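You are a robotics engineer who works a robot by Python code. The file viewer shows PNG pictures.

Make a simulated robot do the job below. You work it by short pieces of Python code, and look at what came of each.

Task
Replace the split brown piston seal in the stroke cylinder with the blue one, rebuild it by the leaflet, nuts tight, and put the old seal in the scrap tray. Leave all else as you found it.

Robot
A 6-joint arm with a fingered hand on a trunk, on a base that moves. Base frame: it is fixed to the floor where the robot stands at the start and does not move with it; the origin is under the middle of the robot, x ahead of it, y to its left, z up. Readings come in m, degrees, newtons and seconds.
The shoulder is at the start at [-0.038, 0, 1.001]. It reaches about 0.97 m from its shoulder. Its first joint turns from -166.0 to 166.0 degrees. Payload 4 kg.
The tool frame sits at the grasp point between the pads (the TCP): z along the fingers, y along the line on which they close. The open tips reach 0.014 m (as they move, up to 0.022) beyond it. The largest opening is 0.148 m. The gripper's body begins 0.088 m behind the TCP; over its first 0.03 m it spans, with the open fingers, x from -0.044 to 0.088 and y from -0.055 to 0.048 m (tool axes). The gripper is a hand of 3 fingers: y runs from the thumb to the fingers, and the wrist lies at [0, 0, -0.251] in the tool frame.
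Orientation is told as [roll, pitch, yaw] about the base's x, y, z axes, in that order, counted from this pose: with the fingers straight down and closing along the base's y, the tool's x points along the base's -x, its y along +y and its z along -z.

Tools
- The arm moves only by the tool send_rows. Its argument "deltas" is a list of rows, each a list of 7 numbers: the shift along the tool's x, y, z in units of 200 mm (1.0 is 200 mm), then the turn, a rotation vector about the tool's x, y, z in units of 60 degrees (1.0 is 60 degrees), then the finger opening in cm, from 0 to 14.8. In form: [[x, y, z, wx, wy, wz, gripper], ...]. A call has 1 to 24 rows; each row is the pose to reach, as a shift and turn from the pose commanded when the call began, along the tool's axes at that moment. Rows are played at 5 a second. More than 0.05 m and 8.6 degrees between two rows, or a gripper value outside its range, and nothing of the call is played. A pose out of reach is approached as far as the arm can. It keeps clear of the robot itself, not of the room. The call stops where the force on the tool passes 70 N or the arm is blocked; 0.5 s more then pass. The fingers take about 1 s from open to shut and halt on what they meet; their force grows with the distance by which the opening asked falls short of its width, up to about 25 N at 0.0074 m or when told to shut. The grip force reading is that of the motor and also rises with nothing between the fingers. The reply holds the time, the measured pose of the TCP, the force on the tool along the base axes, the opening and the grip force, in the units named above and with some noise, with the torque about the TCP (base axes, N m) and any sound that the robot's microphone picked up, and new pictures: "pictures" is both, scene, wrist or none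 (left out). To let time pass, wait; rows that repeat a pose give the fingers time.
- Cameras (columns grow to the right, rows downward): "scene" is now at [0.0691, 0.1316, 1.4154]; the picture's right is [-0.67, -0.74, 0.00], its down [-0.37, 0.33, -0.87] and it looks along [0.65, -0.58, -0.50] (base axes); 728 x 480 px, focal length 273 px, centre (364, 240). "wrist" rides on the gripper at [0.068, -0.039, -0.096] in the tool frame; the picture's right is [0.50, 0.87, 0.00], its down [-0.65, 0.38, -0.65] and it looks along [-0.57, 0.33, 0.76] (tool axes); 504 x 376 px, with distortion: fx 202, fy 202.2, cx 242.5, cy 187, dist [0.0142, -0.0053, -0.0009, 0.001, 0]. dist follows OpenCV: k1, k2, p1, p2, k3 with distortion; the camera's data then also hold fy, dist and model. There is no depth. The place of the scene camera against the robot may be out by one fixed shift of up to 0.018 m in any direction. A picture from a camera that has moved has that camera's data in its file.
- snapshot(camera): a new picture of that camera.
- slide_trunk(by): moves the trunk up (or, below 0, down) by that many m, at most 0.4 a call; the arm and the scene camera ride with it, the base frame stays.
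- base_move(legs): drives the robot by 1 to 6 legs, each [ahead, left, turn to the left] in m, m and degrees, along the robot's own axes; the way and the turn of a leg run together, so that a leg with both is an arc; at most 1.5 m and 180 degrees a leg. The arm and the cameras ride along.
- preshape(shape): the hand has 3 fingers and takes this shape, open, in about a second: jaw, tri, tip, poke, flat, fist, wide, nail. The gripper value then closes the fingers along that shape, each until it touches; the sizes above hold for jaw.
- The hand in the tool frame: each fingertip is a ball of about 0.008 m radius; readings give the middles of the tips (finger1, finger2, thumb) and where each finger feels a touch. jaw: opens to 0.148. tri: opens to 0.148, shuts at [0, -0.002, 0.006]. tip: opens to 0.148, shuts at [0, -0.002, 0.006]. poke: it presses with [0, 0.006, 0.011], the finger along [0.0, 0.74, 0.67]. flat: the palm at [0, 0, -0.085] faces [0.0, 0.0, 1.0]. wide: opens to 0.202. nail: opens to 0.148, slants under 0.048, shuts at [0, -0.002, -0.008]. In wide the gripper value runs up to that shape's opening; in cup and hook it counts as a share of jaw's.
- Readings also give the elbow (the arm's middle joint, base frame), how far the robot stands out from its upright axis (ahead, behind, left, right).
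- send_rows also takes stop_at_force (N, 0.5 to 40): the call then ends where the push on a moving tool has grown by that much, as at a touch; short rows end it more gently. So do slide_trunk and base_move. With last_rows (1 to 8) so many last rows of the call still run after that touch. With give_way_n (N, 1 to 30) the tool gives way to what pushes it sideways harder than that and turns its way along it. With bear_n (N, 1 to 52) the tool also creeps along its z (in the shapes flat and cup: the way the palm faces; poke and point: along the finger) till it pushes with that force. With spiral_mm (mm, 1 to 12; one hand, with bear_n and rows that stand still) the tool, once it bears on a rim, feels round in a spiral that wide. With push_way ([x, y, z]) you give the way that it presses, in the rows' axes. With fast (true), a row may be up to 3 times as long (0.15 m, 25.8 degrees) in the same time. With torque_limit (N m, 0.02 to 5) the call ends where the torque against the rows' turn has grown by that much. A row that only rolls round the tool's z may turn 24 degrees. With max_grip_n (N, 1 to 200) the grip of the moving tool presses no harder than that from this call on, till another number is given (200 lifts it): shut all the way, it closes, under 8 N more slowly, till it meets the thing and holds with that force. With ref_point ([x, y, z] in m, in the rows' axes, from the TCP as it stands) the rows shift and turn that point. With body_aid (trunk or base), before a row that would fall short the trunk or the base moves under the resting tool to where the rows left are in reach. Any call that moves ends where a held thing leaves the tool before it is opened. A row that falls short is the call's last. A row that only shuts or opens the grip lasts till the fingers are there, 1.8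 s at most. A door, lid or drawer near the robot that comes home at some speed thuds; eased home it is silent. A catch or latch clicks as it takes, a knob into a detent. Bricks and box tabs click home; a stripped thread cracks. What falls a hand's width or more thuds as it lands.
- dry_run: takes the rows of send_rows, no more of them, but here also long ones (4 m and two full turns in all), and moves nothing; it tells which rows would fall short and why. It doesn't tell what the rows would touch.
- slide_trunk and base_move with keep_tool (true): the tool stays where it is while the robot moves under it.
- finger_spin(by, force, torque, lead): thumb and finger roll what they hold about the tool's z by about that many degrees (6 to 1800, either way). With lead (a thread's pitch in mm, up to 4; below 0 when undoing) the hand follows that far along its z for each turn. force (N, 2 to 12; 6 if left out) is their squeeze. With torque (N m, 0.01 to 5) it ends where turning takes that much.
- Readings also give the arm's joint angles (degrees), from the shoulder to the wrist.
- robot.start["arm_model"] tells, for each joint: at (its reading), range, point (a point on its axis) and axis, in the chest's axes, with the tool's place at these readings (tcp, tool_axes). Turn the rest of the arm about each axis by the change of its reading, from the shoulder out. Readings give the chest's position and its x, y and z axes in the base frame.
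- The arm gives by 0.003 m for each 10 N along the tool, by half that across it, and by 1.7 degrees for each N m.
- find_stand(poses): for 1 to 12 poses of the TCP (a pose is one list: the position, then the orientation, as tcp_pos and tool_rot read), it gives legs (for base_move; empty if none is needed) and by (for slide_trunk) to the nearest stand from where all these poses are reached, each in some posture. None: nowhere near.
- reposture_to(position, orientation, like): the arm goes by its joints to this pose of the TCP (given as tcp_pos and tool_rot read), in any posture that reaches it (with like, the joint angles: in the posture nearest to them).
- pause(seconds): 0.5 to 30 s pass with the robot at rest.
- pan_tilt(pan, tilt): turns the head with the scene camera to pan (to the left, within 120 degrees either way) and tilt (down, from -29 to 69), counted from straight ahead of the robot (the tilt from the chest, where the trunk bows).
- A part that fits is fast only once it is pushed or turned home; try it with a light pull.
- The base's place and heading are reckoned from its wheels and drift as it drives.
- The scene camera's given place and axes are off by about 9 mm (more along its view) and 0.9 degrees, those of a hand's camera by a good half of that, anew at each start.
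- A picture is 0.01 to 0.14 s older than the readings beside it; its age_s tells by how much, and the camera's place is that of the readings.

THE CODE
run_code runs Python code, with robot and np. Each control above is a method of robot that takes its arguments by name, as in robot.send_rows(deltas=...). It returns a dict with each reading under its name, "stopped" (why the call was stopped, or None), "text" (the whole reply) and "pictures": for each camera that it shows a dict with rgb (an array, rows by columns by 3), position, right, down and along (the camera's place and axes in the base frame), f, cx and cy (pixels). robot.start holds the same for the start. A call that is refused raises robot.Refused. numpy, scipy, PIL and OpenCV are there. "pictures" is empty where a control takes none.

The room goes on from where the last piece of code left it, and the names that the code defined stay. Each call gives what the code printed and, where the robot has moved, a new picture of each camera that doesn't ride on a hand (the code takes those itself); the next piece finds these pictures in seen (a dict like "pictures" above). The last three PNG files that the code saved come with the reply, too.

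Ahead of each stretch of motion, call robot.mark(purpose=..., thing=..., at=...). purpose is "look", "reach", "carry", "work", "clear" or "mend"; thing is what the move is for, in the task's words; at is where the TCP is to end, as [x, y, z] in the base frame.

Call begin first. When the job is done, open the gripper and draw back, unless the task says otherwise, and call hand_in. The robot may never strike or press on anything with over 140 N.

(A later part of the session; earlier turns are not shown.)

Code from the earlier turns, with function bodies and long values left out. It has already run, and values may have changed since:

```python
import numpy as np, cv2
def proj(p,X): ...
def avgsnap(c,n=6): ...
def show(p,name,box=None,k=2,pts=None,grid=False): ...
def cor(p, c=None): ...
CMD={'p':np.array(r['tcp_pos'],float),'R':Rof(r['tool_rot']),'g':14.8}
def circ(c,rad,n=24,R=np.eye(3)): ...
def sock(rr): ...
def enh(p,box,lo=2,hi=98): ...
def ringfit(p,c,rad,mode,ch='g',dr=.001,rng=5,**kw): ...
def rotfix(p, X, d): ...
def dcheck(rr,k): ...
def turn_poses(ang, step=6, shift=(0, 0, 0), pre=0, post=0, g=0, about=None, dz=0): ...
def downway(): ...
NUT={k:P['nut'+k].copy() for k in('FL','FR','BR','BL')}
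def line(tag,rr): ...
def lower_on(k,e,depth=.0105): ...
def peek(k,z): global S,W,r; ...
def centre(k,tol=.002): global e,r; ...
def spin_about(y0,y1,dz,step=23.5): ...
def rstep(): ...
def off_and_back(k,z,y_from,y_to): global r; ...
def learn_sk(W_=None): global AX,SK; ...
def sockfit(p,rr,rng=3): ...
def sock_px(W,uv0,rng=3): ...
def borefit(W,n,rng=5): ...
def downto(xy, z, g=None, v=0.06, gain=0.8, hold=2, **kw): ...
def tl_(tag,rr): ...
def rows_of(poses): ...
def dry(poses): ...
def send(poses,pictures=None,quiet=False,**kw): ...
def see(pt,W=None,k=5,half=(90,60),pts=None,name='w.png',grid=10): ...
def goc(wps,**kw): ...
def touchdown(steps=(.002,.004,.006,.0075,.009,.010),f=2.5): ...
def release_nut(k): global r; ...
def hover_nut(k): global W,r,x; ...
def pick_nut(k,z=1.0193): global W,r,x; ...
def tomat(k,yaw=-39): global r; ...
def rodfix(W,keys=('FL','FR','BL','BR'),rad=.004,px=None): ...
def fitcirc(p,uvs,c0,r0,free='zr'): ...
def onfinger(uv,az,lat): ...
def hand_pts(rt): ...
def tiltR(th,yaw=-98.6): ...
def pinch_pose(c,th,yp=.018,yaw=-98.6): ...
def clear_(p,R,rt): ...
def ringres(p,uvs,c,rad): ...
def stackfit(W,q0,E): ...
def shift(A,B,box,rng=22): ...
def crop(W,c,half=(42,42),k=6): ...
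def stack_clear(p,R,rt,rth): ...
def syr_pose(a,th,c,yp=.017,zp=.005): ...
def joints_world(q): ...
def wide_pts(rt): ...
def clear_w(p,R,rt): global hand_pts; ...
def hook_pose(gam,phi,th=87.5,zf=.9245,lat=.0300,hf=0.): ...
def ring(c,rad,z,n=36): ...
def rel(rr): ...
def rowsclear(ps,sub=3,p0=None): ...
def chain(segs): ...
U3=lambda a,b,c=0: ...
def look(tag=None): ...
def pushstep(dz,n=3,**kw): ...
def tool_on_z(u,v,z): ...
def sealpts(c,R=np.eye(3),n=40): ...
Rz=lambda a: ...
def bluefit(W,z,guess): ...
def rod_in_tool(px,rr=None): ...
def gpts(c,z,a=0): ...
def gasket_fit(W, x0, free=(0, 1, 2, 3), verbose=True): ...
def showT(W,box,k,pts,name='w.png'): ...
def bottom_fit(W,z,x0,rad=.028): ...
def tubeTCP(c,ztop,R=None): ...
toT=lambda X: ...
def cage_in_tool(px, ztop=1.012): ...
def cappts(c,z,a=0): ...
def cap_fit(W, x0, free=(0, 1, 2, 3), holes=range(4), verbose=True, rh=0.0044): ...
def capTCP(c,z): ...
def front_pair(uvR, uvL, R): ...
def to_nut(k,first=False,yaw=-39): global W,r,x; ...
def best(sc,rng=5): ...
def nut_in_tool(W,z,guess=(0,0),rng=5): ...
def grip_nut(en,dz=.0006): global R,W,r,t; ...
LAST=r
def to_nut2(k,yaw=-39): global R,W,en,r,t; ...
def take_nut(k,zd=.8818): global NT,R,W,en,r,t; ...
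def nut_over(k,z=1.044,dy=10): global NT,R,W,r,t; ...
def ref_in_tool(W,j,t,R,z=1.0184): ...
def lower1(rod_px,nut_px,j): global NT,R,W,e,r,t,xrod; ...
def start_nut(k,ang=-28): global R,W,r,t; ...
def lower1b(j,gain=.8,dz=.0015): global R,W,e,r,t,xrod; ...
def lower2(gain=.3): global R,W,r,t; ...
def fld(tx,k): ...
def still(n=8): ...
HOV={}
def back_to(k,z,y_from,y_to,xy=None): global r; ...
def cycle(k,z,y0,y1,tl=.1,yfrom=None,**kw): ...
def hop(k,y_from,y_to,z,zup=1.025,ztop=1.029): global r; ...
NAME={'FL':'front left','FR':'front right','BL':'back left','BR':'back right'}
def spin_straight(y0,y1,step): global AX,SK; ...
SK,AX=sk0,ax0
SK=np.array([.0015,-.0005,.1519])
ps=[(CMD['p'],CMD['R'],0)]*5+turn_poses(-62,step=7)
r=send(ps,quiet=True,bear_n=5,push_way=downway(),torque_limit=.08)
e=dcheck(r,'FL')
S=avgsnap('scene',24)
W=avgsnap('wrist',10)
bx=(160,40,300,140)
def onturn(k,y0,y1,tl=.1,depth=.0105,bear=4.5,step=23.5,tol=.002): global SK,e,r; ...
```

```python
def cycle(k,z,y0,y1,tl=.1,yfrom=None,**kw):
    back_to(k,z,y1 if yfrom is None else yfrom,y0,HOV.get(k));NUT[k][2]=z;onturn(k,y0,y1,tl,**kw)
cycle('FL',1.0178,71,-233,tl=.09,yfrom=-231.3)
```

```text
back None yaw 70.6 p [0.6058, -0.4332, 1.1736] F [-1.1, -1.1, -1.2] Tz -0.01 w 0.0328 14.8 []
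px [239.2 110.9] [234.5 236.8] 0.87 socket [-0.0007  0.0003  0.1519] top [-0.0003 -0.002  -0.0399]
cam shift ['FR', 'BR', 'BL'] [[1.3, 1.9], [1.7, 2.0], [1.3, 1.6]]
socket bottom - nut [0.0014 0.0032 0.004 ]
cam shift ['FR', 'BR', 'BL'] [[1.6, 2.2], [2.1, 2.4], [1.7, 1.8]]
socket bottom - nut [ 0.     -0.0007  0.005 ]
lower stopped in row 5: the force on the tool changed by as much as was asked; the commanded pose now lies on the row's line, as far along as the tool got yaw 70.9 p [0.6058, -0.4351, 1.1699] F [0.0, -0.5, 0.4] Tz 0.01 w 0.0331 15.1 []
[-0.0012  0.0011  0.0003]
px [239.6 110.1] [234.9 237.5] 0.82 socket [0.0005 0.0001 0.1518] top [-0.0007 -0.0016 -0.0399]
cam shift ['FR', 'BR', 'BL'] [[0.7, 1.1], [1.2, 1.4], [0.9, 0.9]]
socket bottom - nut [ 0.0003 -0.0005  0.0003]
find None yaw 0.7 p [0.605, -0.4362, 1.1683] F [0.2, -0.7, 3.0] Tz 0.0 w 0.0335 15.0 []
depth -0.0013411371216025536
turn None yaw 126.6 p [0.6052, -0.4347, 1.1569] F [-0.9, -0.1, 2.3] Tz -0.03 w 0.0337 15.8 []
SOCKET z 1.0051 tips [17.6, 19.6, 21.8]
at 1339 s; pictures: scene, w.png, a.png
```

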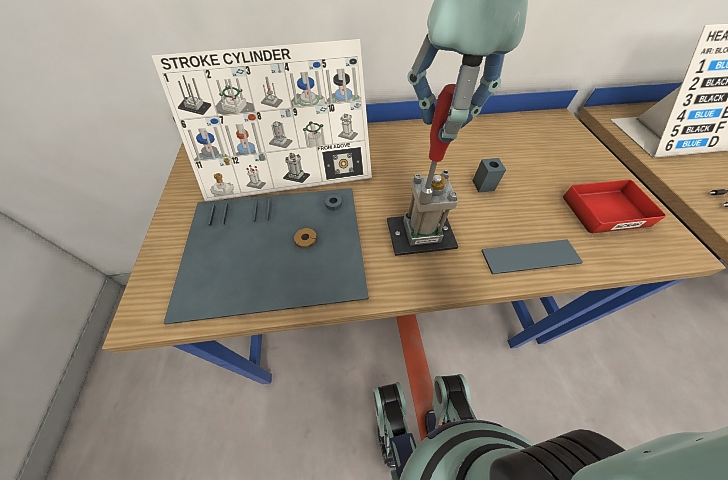

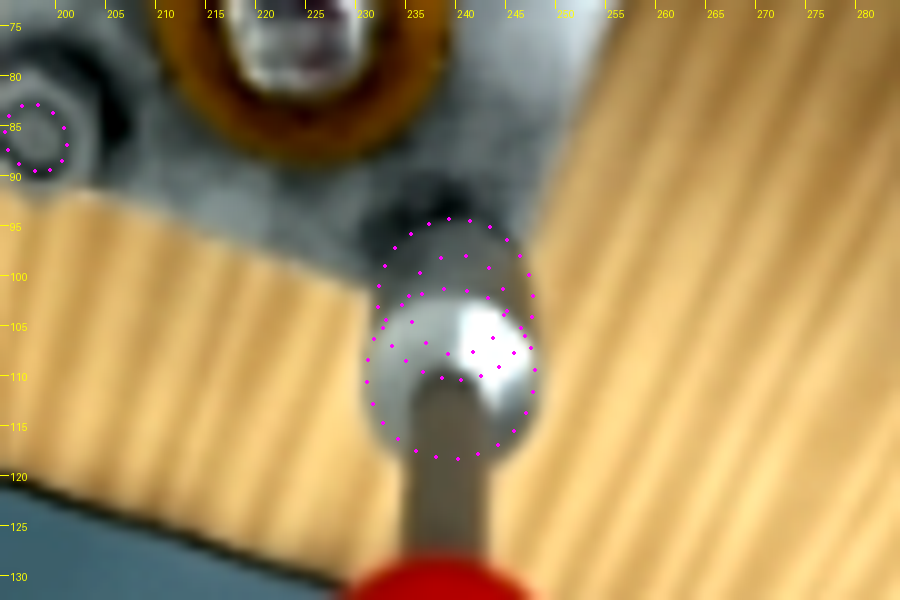

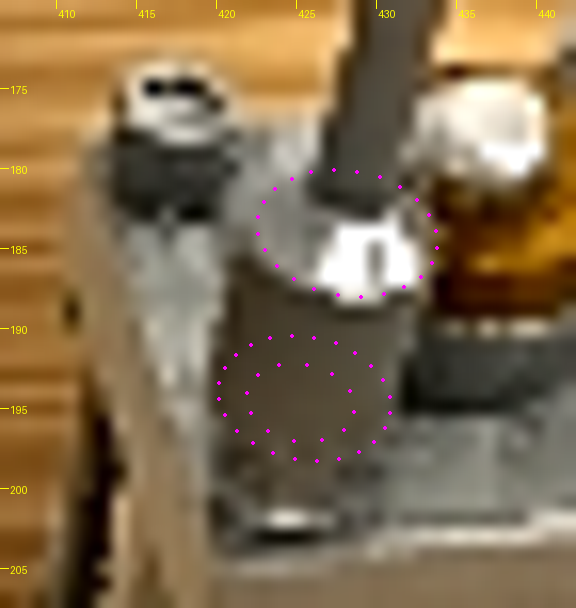

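```python
sk0,ax0=SK.copy(),AX.copy();learn_sk();eb=dcheck(r,'FL');SK,AX=sk0,ax0
cycle('FL',1.0170,71,-233,tl=.09)
```

```text
px [239.  109.7] [235.2 238.4] 0.72 socket [ 0.0006 -0.0008  0.1518] top [-0.0013 -0.0011 -0.04  ]
cam shift ['FR', 'BR'] [[-0.6, 1.1], [-0.7, 1.3]]
socket bottom - nut [ 0.0008 -0.     -0.0127]
back None yaw 70.7 p [0.6053, -0.4347, 1.1719] F [0.1, -0.6, -1.5] Tz -0.01 w 0.0335 15.0 []
px [240.  109.9] [234.4 237.4] 0.91 socket [0.0009 0.0005 0.1518] top [-0.0007 -0.0018 -0.04  ]
cam shift ['FR', 'BR', 'BL'] [[0.8, 1.4], [1.2, 1.6], [1.0, 1.1]]
socket bottom - nut [ 0.0005 -0.0013  0.0031]
lower None yaw 70.6 p [0.6053, -0.434, 1.1579] F [-0.2, 0.4, -1.7] Tz 0.03 w 0.0335 14.9 []
[-0.0022  0.0001 -0.0109]
turn None yaw 126.4 p [0.604, -0.4361, 1.1559] F [0.0, 1.3, 3.6] Tz 0.05 w 0.0336 15.5 []
SOCKET z 1.0041 tips [19.3, 20.3, 21.8]
at 1348 s; pictures: scene, w.png, a.png
```

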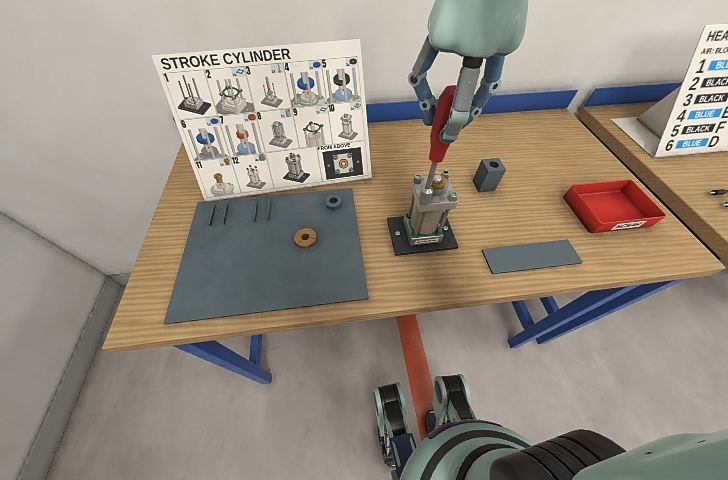

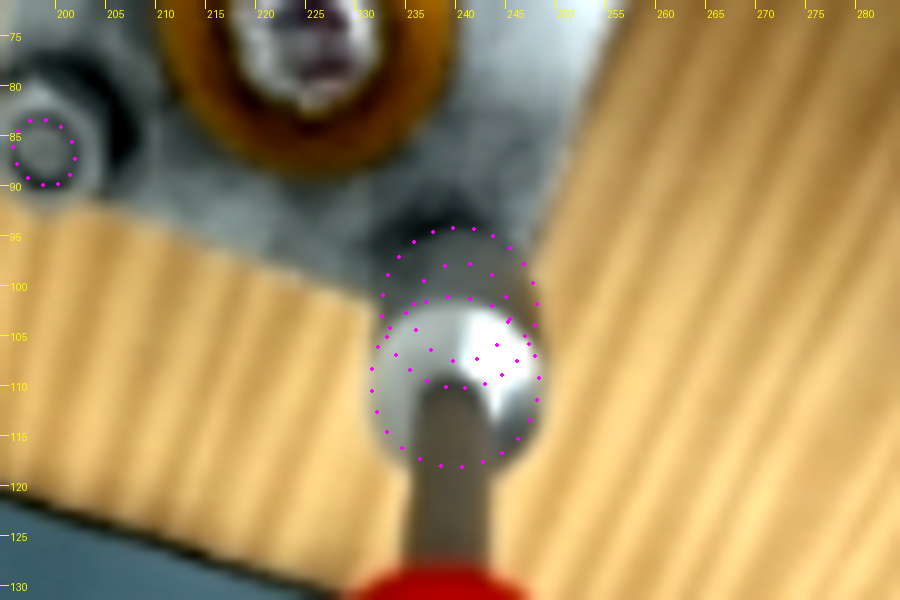

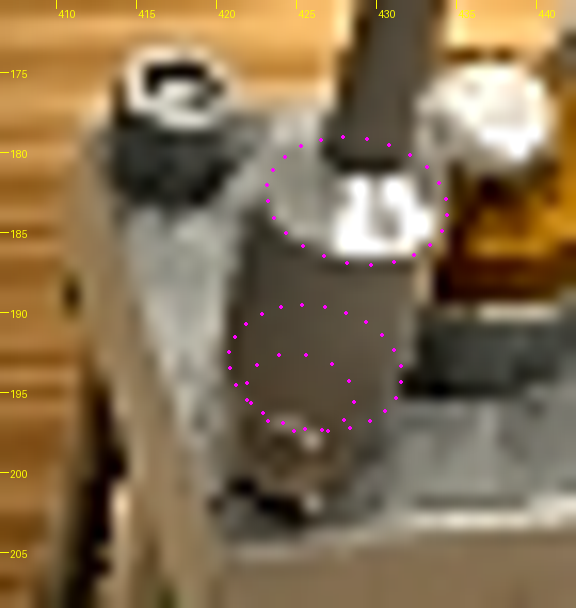

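```python
cycle('FL',1.0160,71,-233,tl=.08,tol=.0024)
if not r['stopped']: cycle('FL',1.0150,71,-233,tl=.075,step=17,tol=.0024)
```

```text
back None yaw 71.0 p [0.6051, -0.4341, 1.1715] F [0.4, 0.1, -1.4] Tz 0.01 w 0.0333 15.2 []
px [240.  110.6] [234.8 237.1] 0.85 socket [0.0001 0.0009 0.1518] top [-0.0004 -0.0018 -0.04  ]
cam shift ['FR', 'BR', 'BL'] [[0.9, -0.3], [0.9, -0.3], [0.5, -0.1]]
socket bottom - nut [-0.0017  0.001   0.0037]
lower None yaw 70.9 p [0.6056, -0.436, 1.1582] F [-0.4, 0.3, 0.4] Tz 0.0 w 0.0327 10.1 []
[-0.0023 -0.0012 -0.0096]
turn None yaw 126.7 p [0.6029, -0.4358, 1.155] F [-0.7, 0.7, 3.9] Tz -0.01 w 0.0339 14.9 []
SOCKET z 1.0032 tips [18.6, 20.3, 21.8]
back None yaw 70.7 p [0.6049, -0.4348, 1.172] F [0.2, -0.1, -0.8] Tz 0.03 w 0.0336 15.4 []
px [240.  109.8] [234.3 237.2] 0.86 socket [0.0011 0.0004 0.1518] top [-0.0006 -0.002  -0.04  ]
cam shift ['FR', 'BR', 'BL'] [[0.0, 0.8], [0.2, 0.8], [-0.0, 0.6]]
socket bottom - nut [-0.0009 -0.0007  0.0052]
lower stopped in row 5: the force on the tool changed by as much as was asked; the commanded pose now lies on the row's line, as far along as the tool got yaw 70.4 p [0.6056, -0.4346, 1.1654] F [-0.1, -0.2, -1.2] Tz -0.01 w 0.0332 15.1 []
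[-0.0017 -0.0002 -0.0014]
px [239.8 109.2] [234.8 237.3] 0.88 socket [ 0.0016 -0.0002  0.1518] top [-0.0005 -0.0017 -0.04  ]
cam shift ['FR', 'BR', 'BL'] [[0.2, 1.9], [0.6, 2.3], [0.5, 1.7]]
socket bottom - nut [ 0.0002 -0.0011 -0.0014]
find None yaw 0.8 p [0.6064, -0.4342, 1.1553] F [-0.2, 0.4, 2.8] Tz 0.0 w 0.0331 14.6 []
depth -0.01153228731186573
turn None yaw 126.8 p [0.6033, -0.436, 1.1548] F [-0.1, 0.7, 2.7] Tz 0.03 w 0.0334 15.0 []
SOCKET z 1.003 tips [18.9, 20.3, 21.8]
at 1368 s; pictures: scene, w.png, a.png
```

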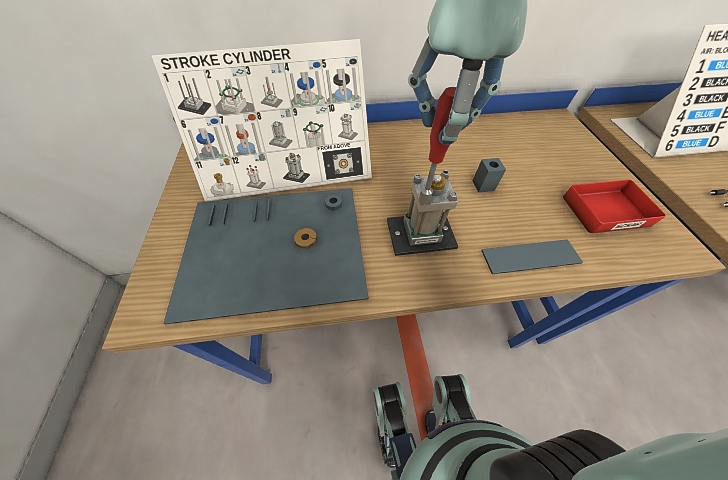

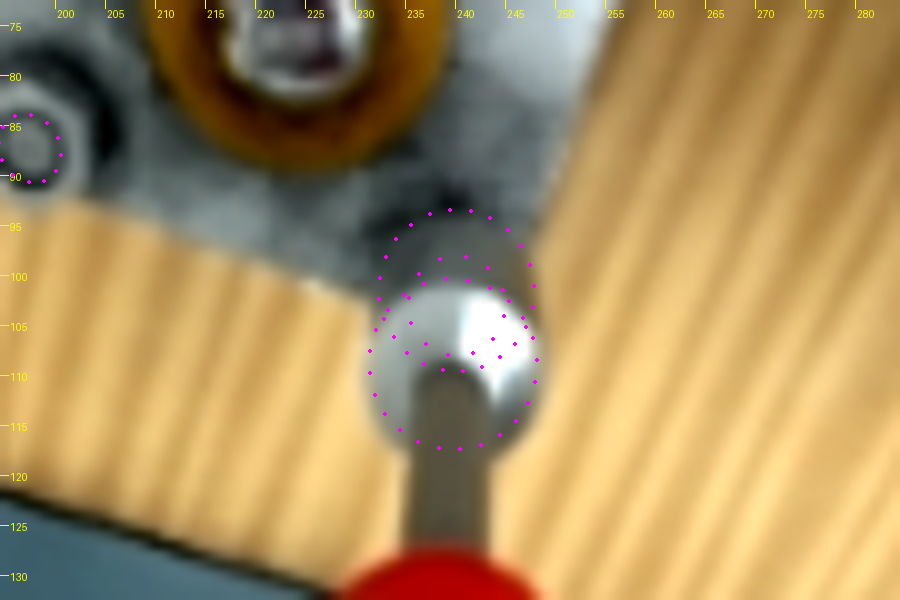

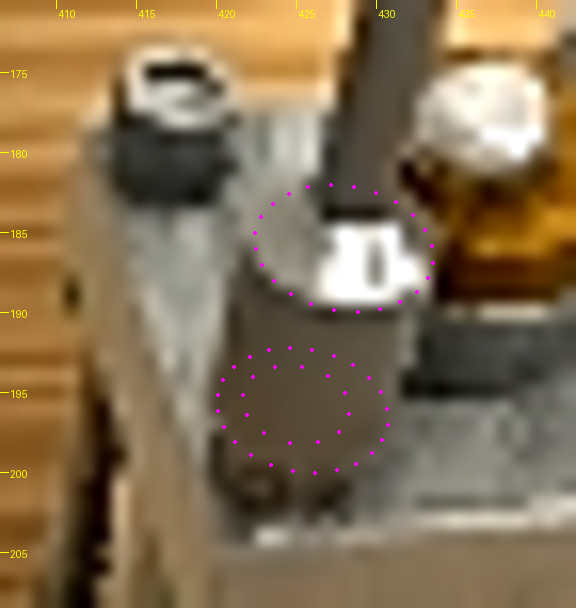

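```python
cycle('FL',1.0138,71,-233,tl=.07,step=14,tol=.0024)
```

```text
back None yaw 70.6 p [0.6033, -0.434, 1.169] F [0.5, -0.4, -0.9] Tz 0.0 w 0.0318 14.9 []
px [237.7 111.1] [236.4 236.3] 0.83 socket [-0.002  -0.0014  0.1518] top [ 0.0005 -0.0015 -0.04  ]
cam shift ['FR', 'BR', 'BL'] [[0.8, 3.3], [1.4, 3.6], [0.9, 2.7]]
socket bottom - nut [0.0007 0.0018 0.0034]
lower stopped in row 5: the force on the tool changed by as much as was asked; the commanded pose now lies on the row's line, as far along as the tool got yaw 70.4 p [0.6033, -0.4351, 1.1672] F [0.1, 0.4, -1.7] Tz 0.01 w 0.0323 15.4 []
[-0.002   0.0013  0.0016]
px [237.7 110.3] [236.3 236.6] 0.86 socket [-0.001  -0.0019  0.1518] top [ 0.0003 -0.0014 -0.04  ]
cam shift ['FR', 'BR', 'BL'] [[-1.3, 0.5], [-1.4, 0.4], [-1.3, 0.5]]
socket bottom - nut [ 0.0001 -0.0009  0.0016]
find None yaw 0.5 p [0.6028, -0.4331, 1.1552] F [0.4, -0.3, -0.3] Tz 0.02 w 0.0323 15.3 []
depth -0.010431508387565236
turn stopped in row 17: the torque grew by the amount asked; the commanded pose is now the measured one yaw 152.8 p [0.6052, -0.4354, 1.1538] F [0.6, 0.0, 0.7] Tz 0.06 w 0.0329 15.2 []
SOCKET z 1.002 tips [17.3, 20.3, 21.3]
at 1380 s; pictures: scene, w.png, a.png
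```

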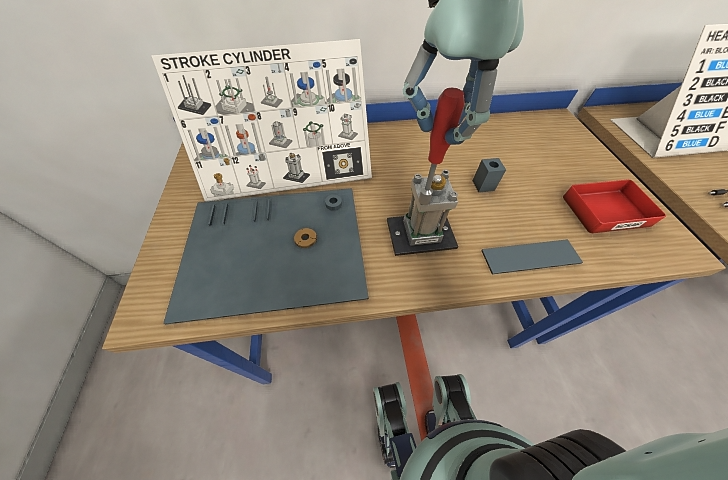

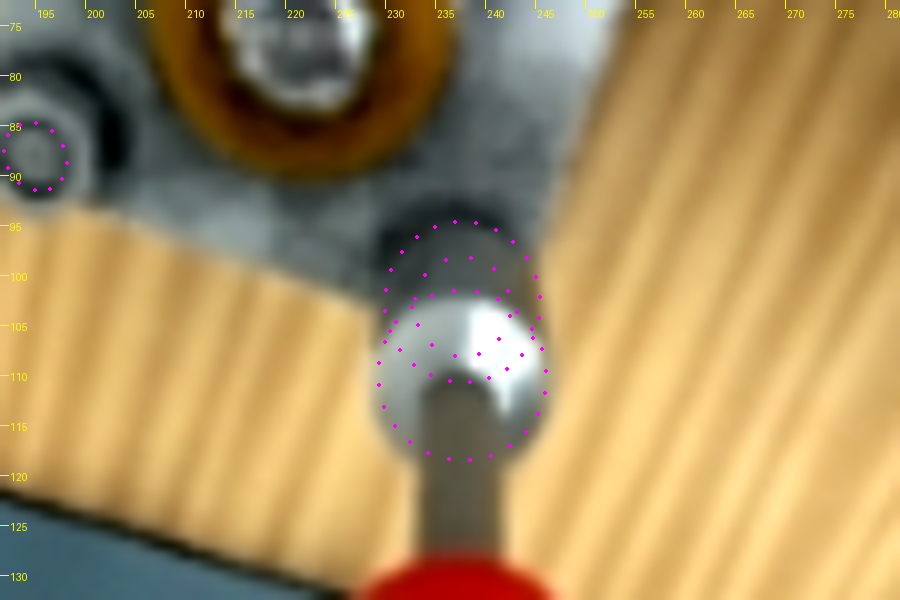

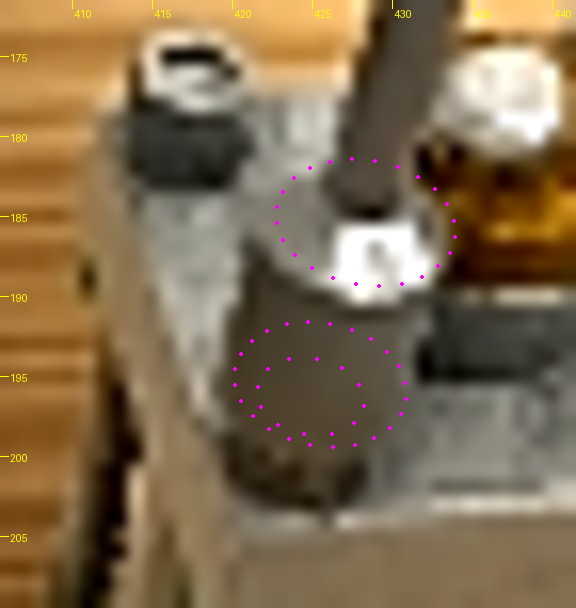

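```python
NUT['FL'][2]=1.0132;SNUG={'FR':-150.9,'BL':-182.9,'FL':-207.2}
hop('BR',-207.2,36,1.0228,zup=1.03,ztop=1.041)
onturn('BR',36,-240,tl=.09,step=20,tol=.0018)
```

```text
hop None yaw 35.6 p [0.6485, -0.4941, 1.1754] F [-0.5, -0.1, -1.2] Tz -0.01 w 0.0325 15.1 []
px [240.  108.6] [234.5 237.5] 0.96 socket [ 0.0024 -0.0003  0.1518] top [-0.0008 -0.0018 -0.04  ]
cam shift ['FL', 'FR'] [[0.0, 0.4], [-0.1, 0.5]]
socket bottom - nut [-0.0018 -0.0029  0.0053]
cam shift ['FL'] [[0.6, 0.6]]
socket bottom - nut [-0.001   0.0012  0.0046]
lower stopped in row 5: the force on the tool changed by as much as was asked; the commanded pose now lies on the row's line, as far along as the tool got yaw 35.6 p [0.6505, -0.4904, 1.1703] F [0.7, -0.9, -0.7] Tz -0.01 w 0.0324 15.1 []
[-0.0016  0.0009  0.0002]
px [239.6 109.2] [234.8 237.2] 0.98 socket [ 0.0015 -0.0004  0.1518] top [-0.0005 -0.0017 -0.04  ]
cam shift ['FL', 'FR'] [[0.6, 0.8], [0.6, 0.8]]
socket bottom - nut [0.0009 0.0003 0.0002]
find None yaw -34.3 p [0.651, -0.494, 1.1636] F [0.8, 0.6, -1.2] Tz 0.01 w 0.0324 15.5 []
depth -0.006523468559513246
turn None yaw 119.3 p [0.6478, -0.4931, 1.1576] F [-0.2, -1.0, 2.4] Tz -0.02 w 0.0335 15.0 []
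SOCKET z 1.0058 tips [17.7, 19.1, 22.1]
at 1392 s; pictures: scene, w.png, a.png
```

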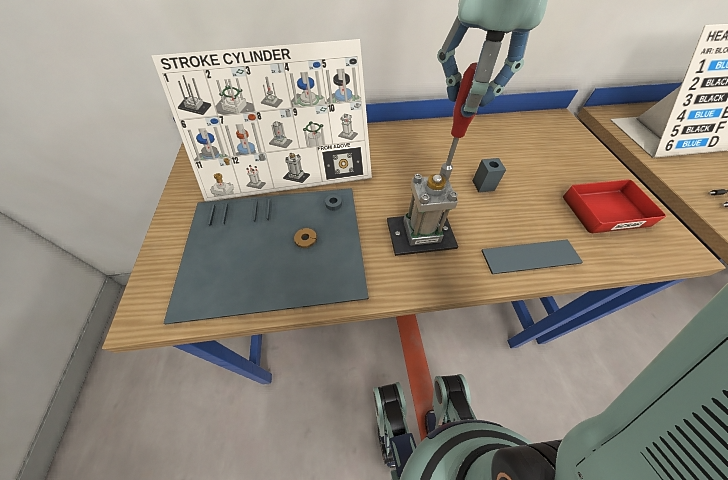

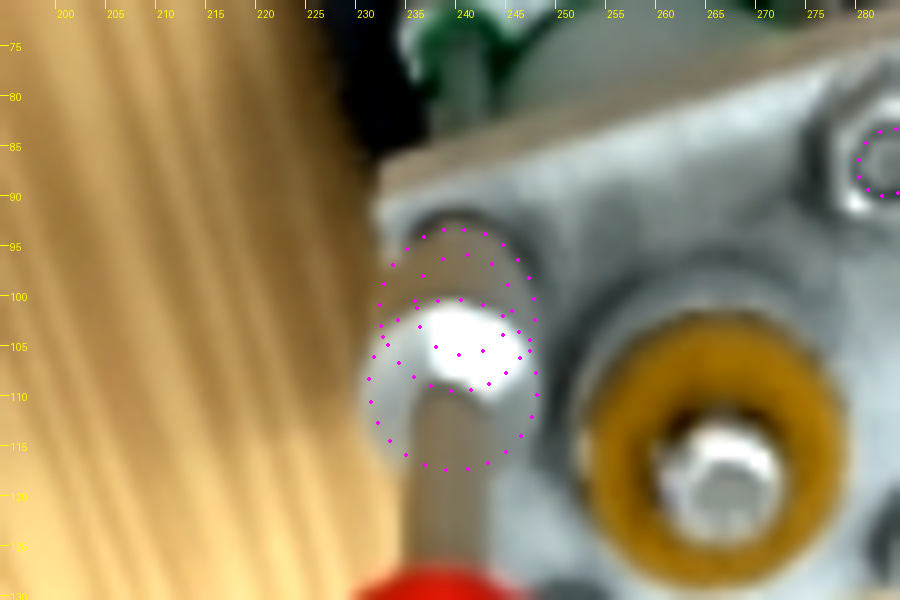

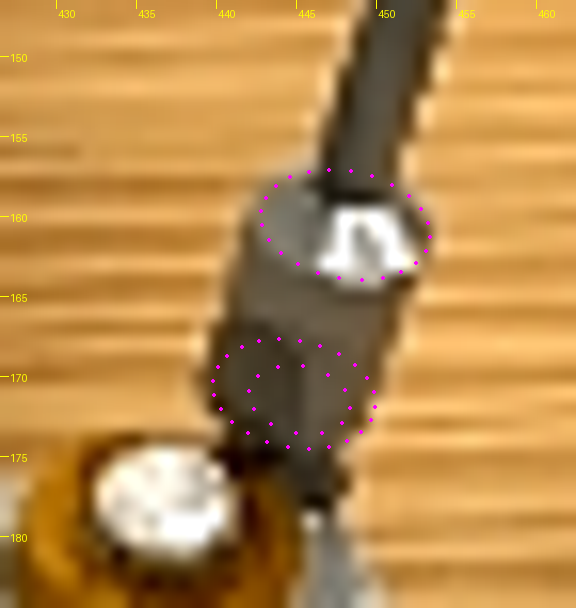

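```python
HOV.pop('BR');HOV['BR']=NUT['BR'][:2]+np.array([-.0005,.0005])
for z_ in (1.0173,1.0163):
    cycle('BR',z_,64,-239,tl=.09,tol=.0024,yfrom=(LAST['tool_rot'][2]-360))
    if r['stopped']: break
```

```text
back None yaw 63.7 p [0.6489, -0.4933, 1.1725] F [0.4, 0.2, -1.1] Tz 0.0 w 0.033 14.4 []
px [239.2 108.5] [234.3 237.7] 1.08 socket [ 0.002  -0.0012  0.1518] top [-0.001  -0.0018 -0.04  ]
cam shift ['FR'] [[0.8, 0.0]]
socket bottom - nut [ 0.0005 -0.0025  0.0034]
cam shift ['FR'] [[-1.2, 0.1]]
socket bottom - nut [ 0.0002 -0.      0.0028]
lower stopped in row 5: the force on the tool changed by as much as was asked; the commanded pose now lies on the row's line, as far along as the tool got yaw 63.5 p [0.6487, -0.4892, 1.1676] F [-0.4, -0.2, 1.2] Tz 0.0 w 0.0332 15.0 []
[-0.0011  0.0011 -0.0015]
px [238.8 109.1] [235.  237.6] 1.05 socket [ 0.0011 -0.0014  0.1518] top [-0.0007 -0.0015 -0.04  ]
cam shift ['FR'] [[0.1, 1.1]]
socket bottom - nut [ 0.0004  0.0009 -0.0015]
find None yaw -6.4 p [0.6515, -0.4899, 1.1656] F [-0.5, -1.2, -1.6] Tz -0.01 w 0.0332 14.3 []
depth -0.0035128125605217164
turn None yaw 120.2 p [0.6479, -0.4918, 1.1573] F [-0.2, -0.2, 3.6] Tz -0.02 w 0.033 14.8 []
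SOCKET z 1.0055 tips [19.1, 19.1, 22.1]
back None yaw 63.6 p [0.6493, -0.4903, 1.172] F [0.0, 0.0, -1.3] Tz 0.01 w 0.0321 15.9 []
px [240.2 109.9] [233.8 236.8] 1.03 socket [0.001  0.0008 0.1518] top [-0.0005 -0.0023 -0.04  ]
cam shift ['FR'] [[0.3, -0.3]]
socket bottom - nut [-0.0008  0.0017  0.0039]
lower stopped in row 4: the force on the tool changed by as much as was asked; the commanded pose now lies on the row's line, as far along as the tool got yaw 63.4 p [0.6481, -0.4921, 1.1673] F [-0.2, 0.2, -0.1] Tz 0.0 w 0.0321 14.9 []
[-0.0031  0.0006 -0.0008]
px [240.2 109.7] [234.  236.9] 1.0 socket [0.0013 0.0006 0.1518] top [-0.0005 -0.0022 -0.04  ]
cam shift ['FR'] [[-0.3, 1.1]]
socket bottom - nut [-0.0006 -0.0001 -0.0008]
find None yaw -6.6 p [0.6503, -0.4926, 1.168] F [-0.3, 0.3, 4.7] Tz -0.02 w 0.0319 15.4 []
depth -0.00011967357078113139
turn None yaw 120.3 p [0.6476, -0.4931, 1.1557] F [-0.9, 0.5, 1.8] Tz 0.02 w 0.0332 15.2 []
SOCKET z 1.0039 tips [18.1, 19.6, 22.0]
at 1416 s; pictures: scene, w.png, a.png
```

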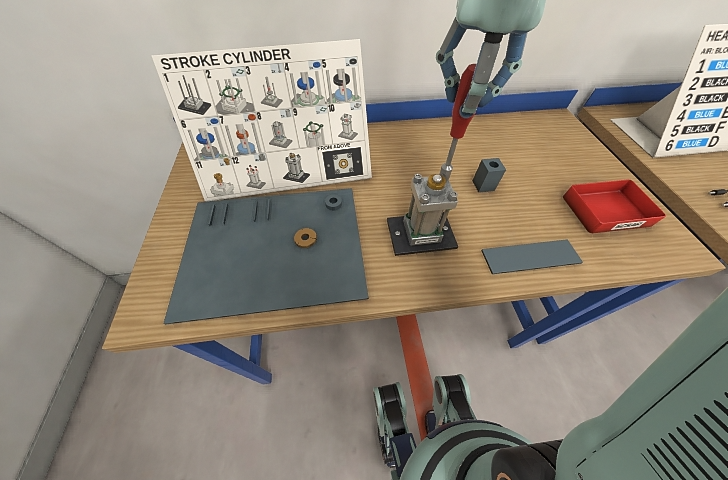

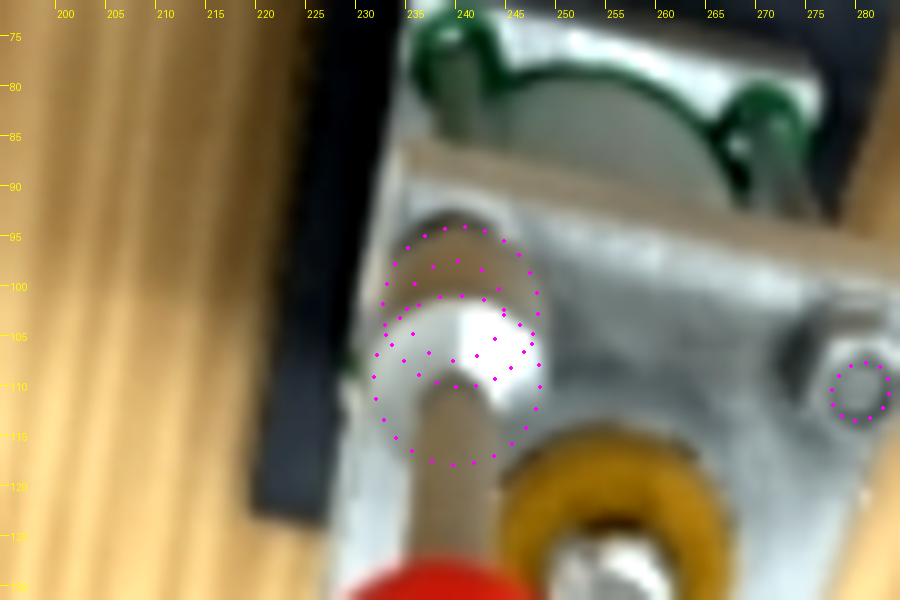

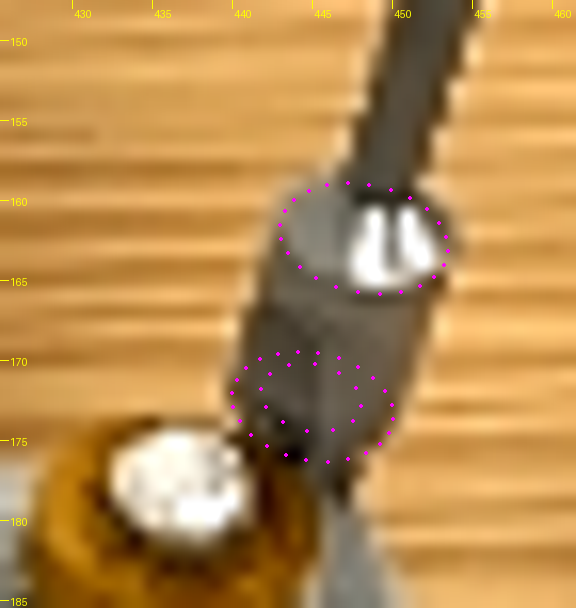

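```python
for z_,st_ in ((1.0157,23.5),(1.0148,17)):
    cycle('BR',z_,64,-244,tl=.08,tol=.0024,step=st_,yfrom=(LAST['tool_rot'][2]-360))
    if r['stopped']: break
```

```text
back None yaw 63.4 p [0.6501, -0.4908, 1.1703] F [-0.5, 0.6, -2.1] Tz 0.0 w 0.0313 15.0 []
px [239.2 110.3] [234.9 236.7] 0.99 socket [-0.0001 -0.0001  0.1518] top [-0.0001 -0.0019 -0.04  ]
cam shift ['FR'] [[-0.8, 0.2]]
socket bottom - nut [0.0007 0.0013 0.0028]
lower stopped in row 5: the force on the tool changed by as much as was asked; the commanded pose now lies on the row's line, as far along as the tool got yaw 63.4 p [0.6475, -0.4936, 1.1665] F [-0.5, 0.9, 1.2] Tz 0.0 w 0.0313 15.1 []
[-0.0028 -0.0004 -0.001 ]
px [239.  110.5] [235.  236.9] 1.0 socket [-0.0004 -0.0002  0.1518] top [-0.0002 -0.0018 -0.04  ]
numpy/_core/fromnumeric.py:3860: RuntimeWarning: Mean of empty slice.
  return _methods._mean(a, axis=axis, dtype=dtype,
numpy/_core/_methods.py:144: RuntimeWarning: invalid value encountered in scalar divide
  ret = ret.dtype.type(ret / rcount)
cam shift [] []
socket bottom - nut [nan nan nan]
Traceback (most recent call last):
  File "code355", line 2, in <module>
    cycle('BR',z_,64,-244,tl=.08,tol=.0024,step=st_,yfrom=(LAST['tool_rot'][2]-360))
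    ~~~~~^^^^^^^^^^^^^^^^^^^^^^^^^^^^^^^^^^^^^^^^^^^^^^^^^^^^^^^^^^^^^^^^^^^^^^^^^^^
  File "code349", line 2, in cycle
    back_to(k,z,y1 if yfrom is None else yfrom,y0,HOV.get(k));NUT[k][2]=z;onturn(k,y0,y1,tl,**kw)
                                                                          ~~~~~~^^^^^^^^^^^^^^^^^
  File "code348", line 8, in onturn
    learn_sk();e=dcheck(r,k);sh=np.r_[-e[:2]*.6,0]
                 ~~~~~~^^^^^
  File "code34", line 12, in dcheck
    u,v=proj(Wc,n)[0];b=(int(u-45),max(0,int(v-30)),int(u+45),int(v+30));show(enh(Wc,b),'w.png',b,10,grid=5,pts=pts+sum([circ(NUT[j],.0036,12) for j in NUT if j!=k],[]))
                         ~~~^^^^^^
ValueError: cannot convert float NaN to integer
at 1422 s; pictures: scene, w.png, a.png
```

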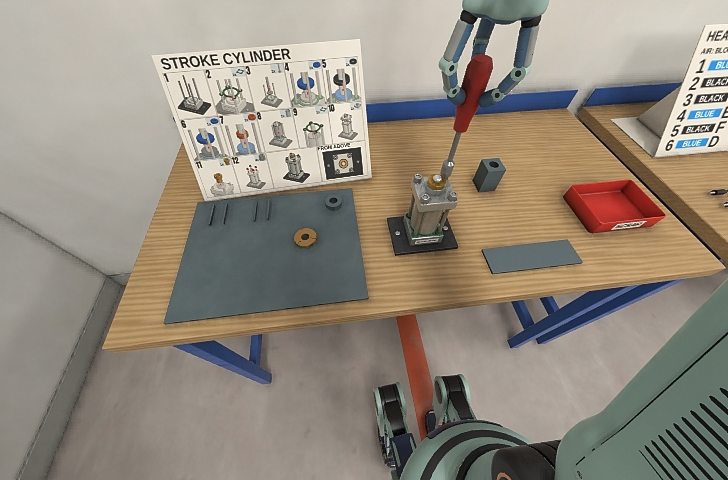

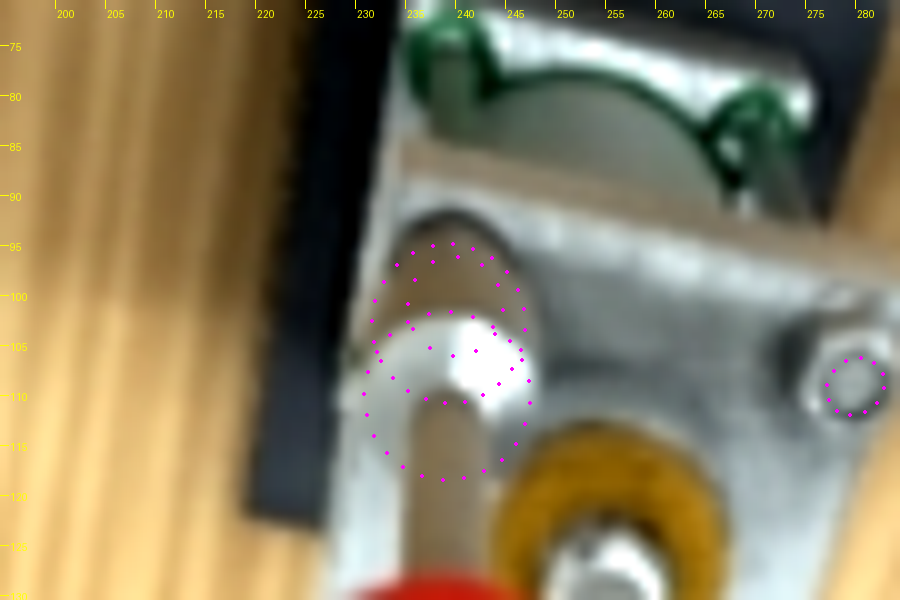

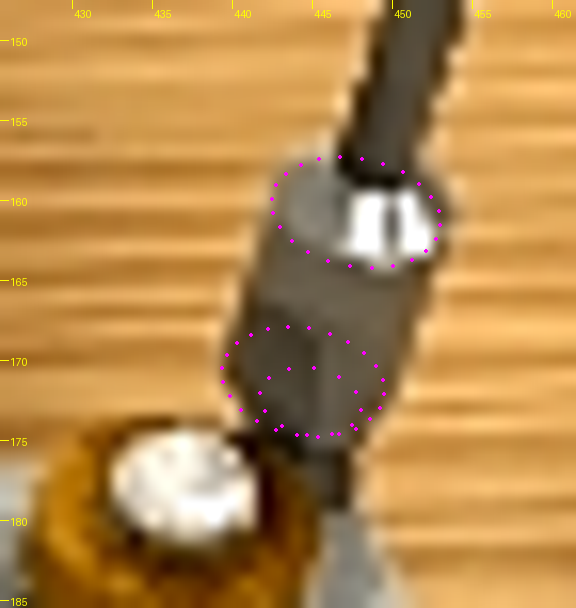

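```python
def fixcam(W,keys):
    p=cor(W);ds=[];ks=[]
    for k in keys:
        u,v=proj(p,NUT[k])[0]
        if 8<v<368 and 8<u<496 and not(v>118 and abs(u-240)<16+(v-118)*.25) and v<143:
            _,d,s=ringfit(p,NUT[k],.0036,'dark',dr=.0013,rng=4) if NUT[k][2]<1.0145 else ringfit(p,NUT[k],.0039,'out',dr=.0011,rng=4)
            if s>.8 or (s>.3 and not ds): ds.append(d);ks.append(k)
    if not ds: print('no cam fix');return p
    d=np.median(ds,0);print('cam shift',ks,np.round(ds,1).tolist())
    return rotfix(p,np.mean([NUT[k] for k in ks],0),d)
e=dcheck(r,'BR');assert np.hypot(*e[:2])<.003
r=send(turn_poses(-70,step=7,shift=np.r_[-e[:2]*.6,0]),quiet=True,bear_n=5,push_way=downway(),torque_limit=.08);line('find',r);d=sock(r)[2]-NUT['BR'][2];print('depth',d)
if not r['stopped']:
    ps=spin_straight(-6,-244,23.5) if d<-.004 else spin_about(-6,-244,0,step=14)
    r=send(ps,quiet=True,bear_n=4.5,push_way=downway(),torque_limit=.08);line('turn',r);print('SOCKET z',sock(r)[2].round(4),'tips',[round(float(np.hypot(*x[:2]))*1e3,1) for x in r['fingertips']])
```

```text
cam shift ['FR'] [[1.2, 0.5]]
socket bottom - nut [-0.001  0.    -0.001]
find None yaw -6.1 p [0.6491, -0.4931, 1.1645] F [0.1, 0.2, -1.0] Tz 0.01 w 0.0313 15.1 []
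depth -0.0030076356132480164
turn None yaw 115.2 p [0.6502, -0.493, 1.156] F [-0.4, -0.9, 4.0] Tz 0.03 w 0.0326 15.2 []
SOCKET z 1.0042 tips [18.7, 19.7, 20.8]
at 1428 s; pictures: scene, w.png, a.png
```

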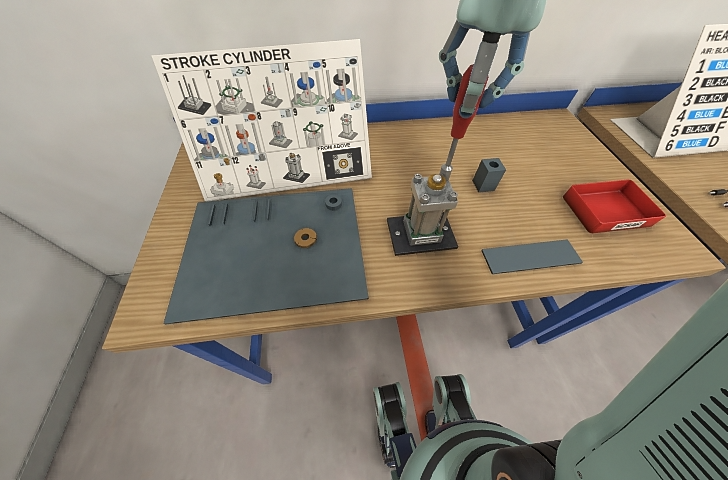

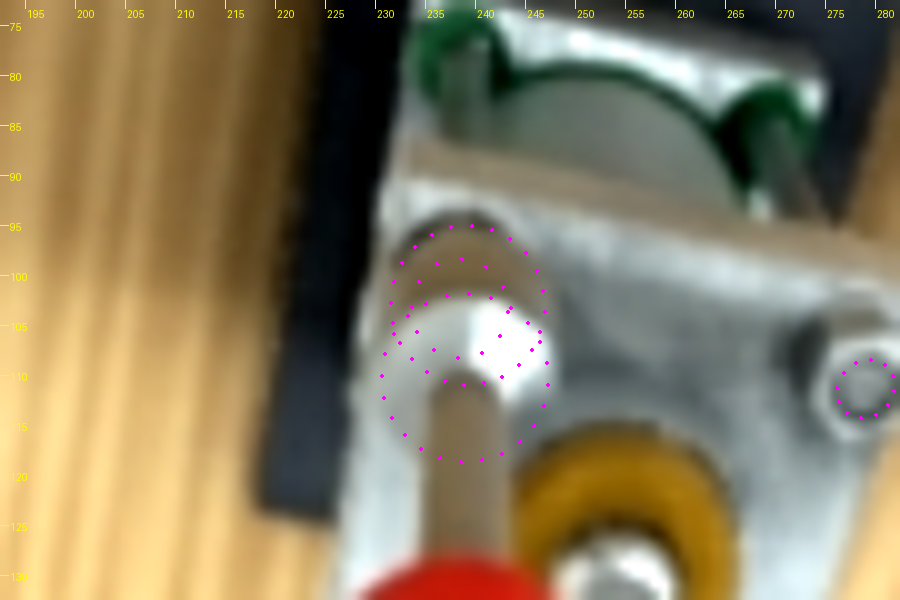

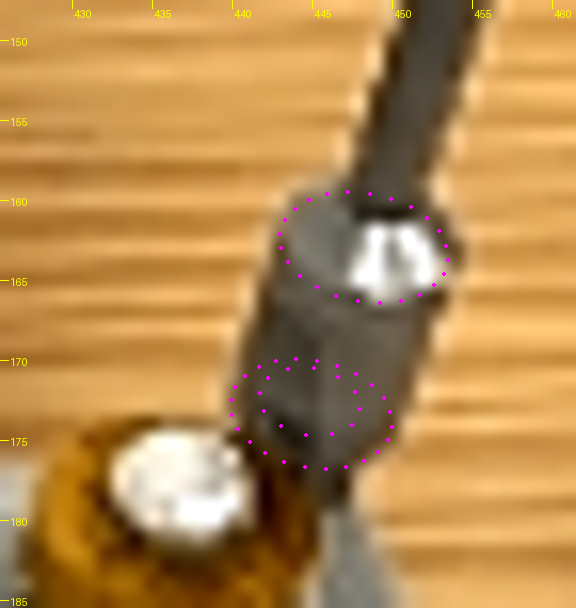

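```python
cycle('BR',1.0150,64,-244,tl=.075,tol=.0024,step=18,yfrom=(LAST['tool_rot'][2]-360))
```

```text
back None yaw 63.5 p [0.6482, -0.4913, 1.1693] F [0.3, 0.0, -1.1] Tz 0.01 w 0.0319 15.4 []
px [239.6 107.5] [234.6 237.9] 1.0 socket [ 0.0034 -0.0014  0.1518] top [-0.001  -0.0016 -0.04  ]
cam shift ['FR'] [[-0.7, 0.8]]
socket bottom - nut [-0.0008 -0.0038  0.0025]
cam shift ['FR'] [[0.2, 0.1]]
socket bottom - nut [-0.0002 -0.0002  0.0036]
lower stopped in row 5: the force on the tool changed by as much as was asked; the commanded pose now lies on the row's line, as far along as the tool got yaw 63.5 p [0.6504, -0.4895, 1.1664] F [-0.5, 0.1, 0.9] Tz 0.01 w 0.0321 15.1 []
[ 0.     -0.0007 -0.0004]
px [240.  107.3] [234.3 238.1] 1.09 socket [ 0.0039 -0.0011  0.1518] top [-0.0012 -0.0016 -0.04  ]
cam shift ['FR'] [[-0.5, 1.7]]
socket bottom - nut [ 0.0004 -0.0009 -0.0004]
find None yaw -6.5 p [0.6532, -0.4926, 1.1561] F [0.8, 1.3, 0.1] Tz 0.01 w 0.0318 15.1 []
depth -0.01067141696584506
turn None yaw 115.6 p [0.6476, -0.493, 1.1539] F [0.3, -0.3, 0.6] Tz -0.02 w 0.0318 15.2 []
SOCKET z 1.0021 tips [18.7, 19.7, 22.2]
at 1441 s; pictures: scene, w.png, a.png
```

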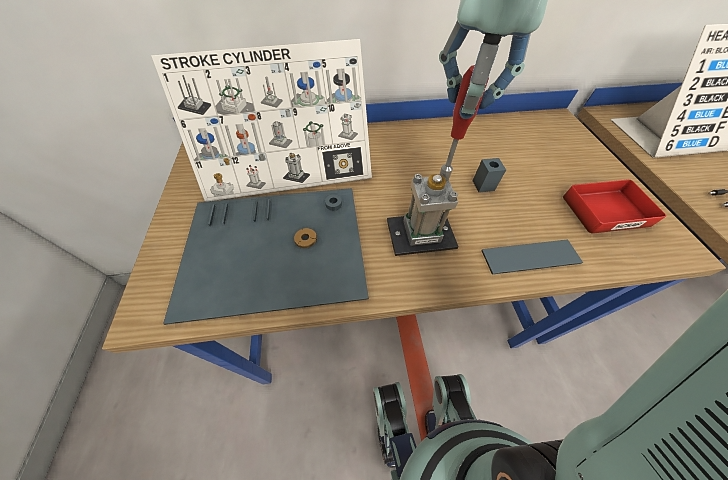

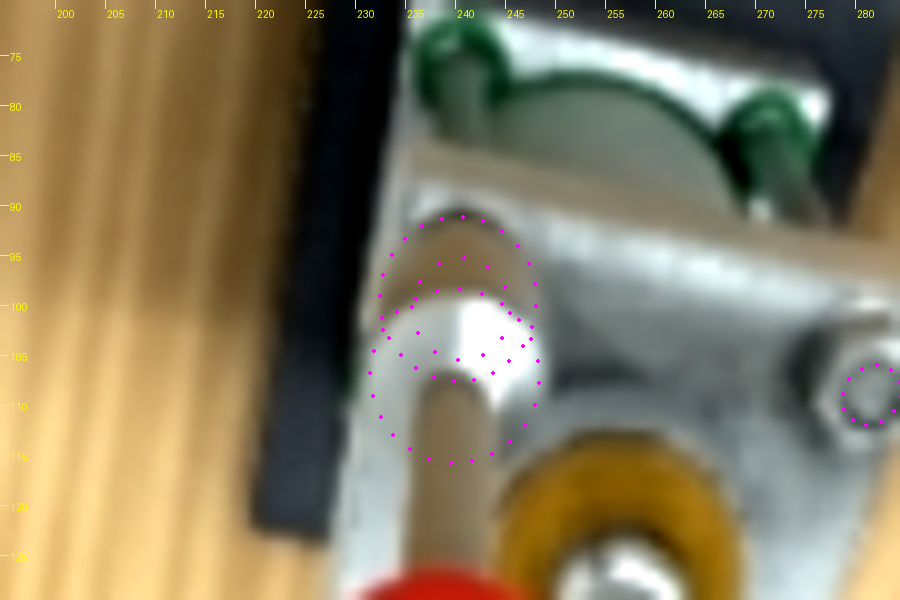

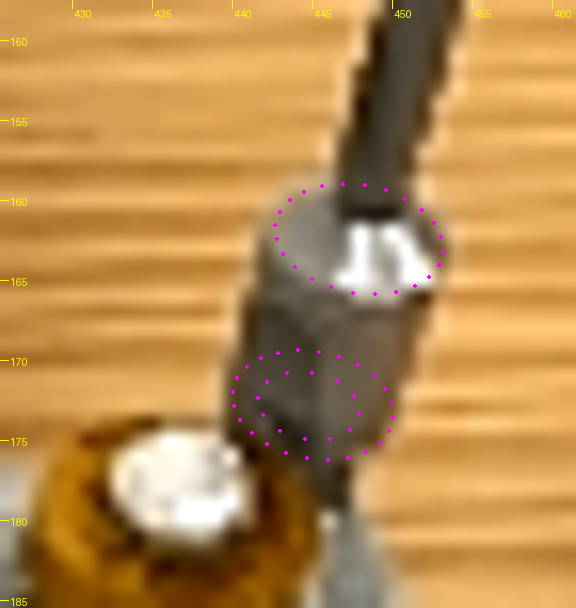

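```python
cycle('BR',1.0138,64,-244,tl=.07,tol=.0024,step=14,yfrom=(LAST['tool_rot'][2]-360))
```

```text
back None yaw 63.6 p [0.6495, -0.4904, 1.1693] F [-0.2, 0.8, -0.5] Tz -0.01 w 0.0317 14.8 []
px [239.1 109. ] [234.8 237. ] 1.07 socket [ 0.0014 -0.001   0.1518] top [-0.0003 -0.0019 -0.04  ]
cam shift ['FR'] [[0.0, 0.7]]
socket bottom - nut [0.0009 0.0007 0.0037]
lower stopped in row 5: the force on the tool changed by as much as was asked; the commanded pose now lies on the row's line, as far along as the tool got yaw 63.4 p [0.6487, -0.4922, 1.1654] F [-0.2, 0.6, 0.0] Tz 0.0 w 0.0322 15.3 []
[-0.0017 -0.0007 -0.0002]
px [239.7 108.6] [234.5 237.2] 1.03 socket [ 0.0022 -0.0006  0.1518] top [-0.0005 -0.0019 -0.04  ]
cam shift ['FR'] [[-0.2, 0.4]]
socket bottom - nut [-0.0012 -0.0005 -0.0002]
find None yaw -6.3 p [0.6509, -0.4932, 1.1648] F [-0.5, -0.6, 2.7] Tz -0.03 w 0.0332 14.6 []
depth -0.0008027696615338087
turn stopped in row 18: the torque grew by the amount asked; the commanded pose is now the measured one yaw 119.9 p [0.6471, -0.4922, 1.1535] F [0.1, -0.9, -0.2] Tz -0.01 w 0.0333 14.9 []
SOCKET z 1.0017 tips [18.3, 18.8, 21.7]
at 1453 s; pictures: scene, w.png, a.png
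```

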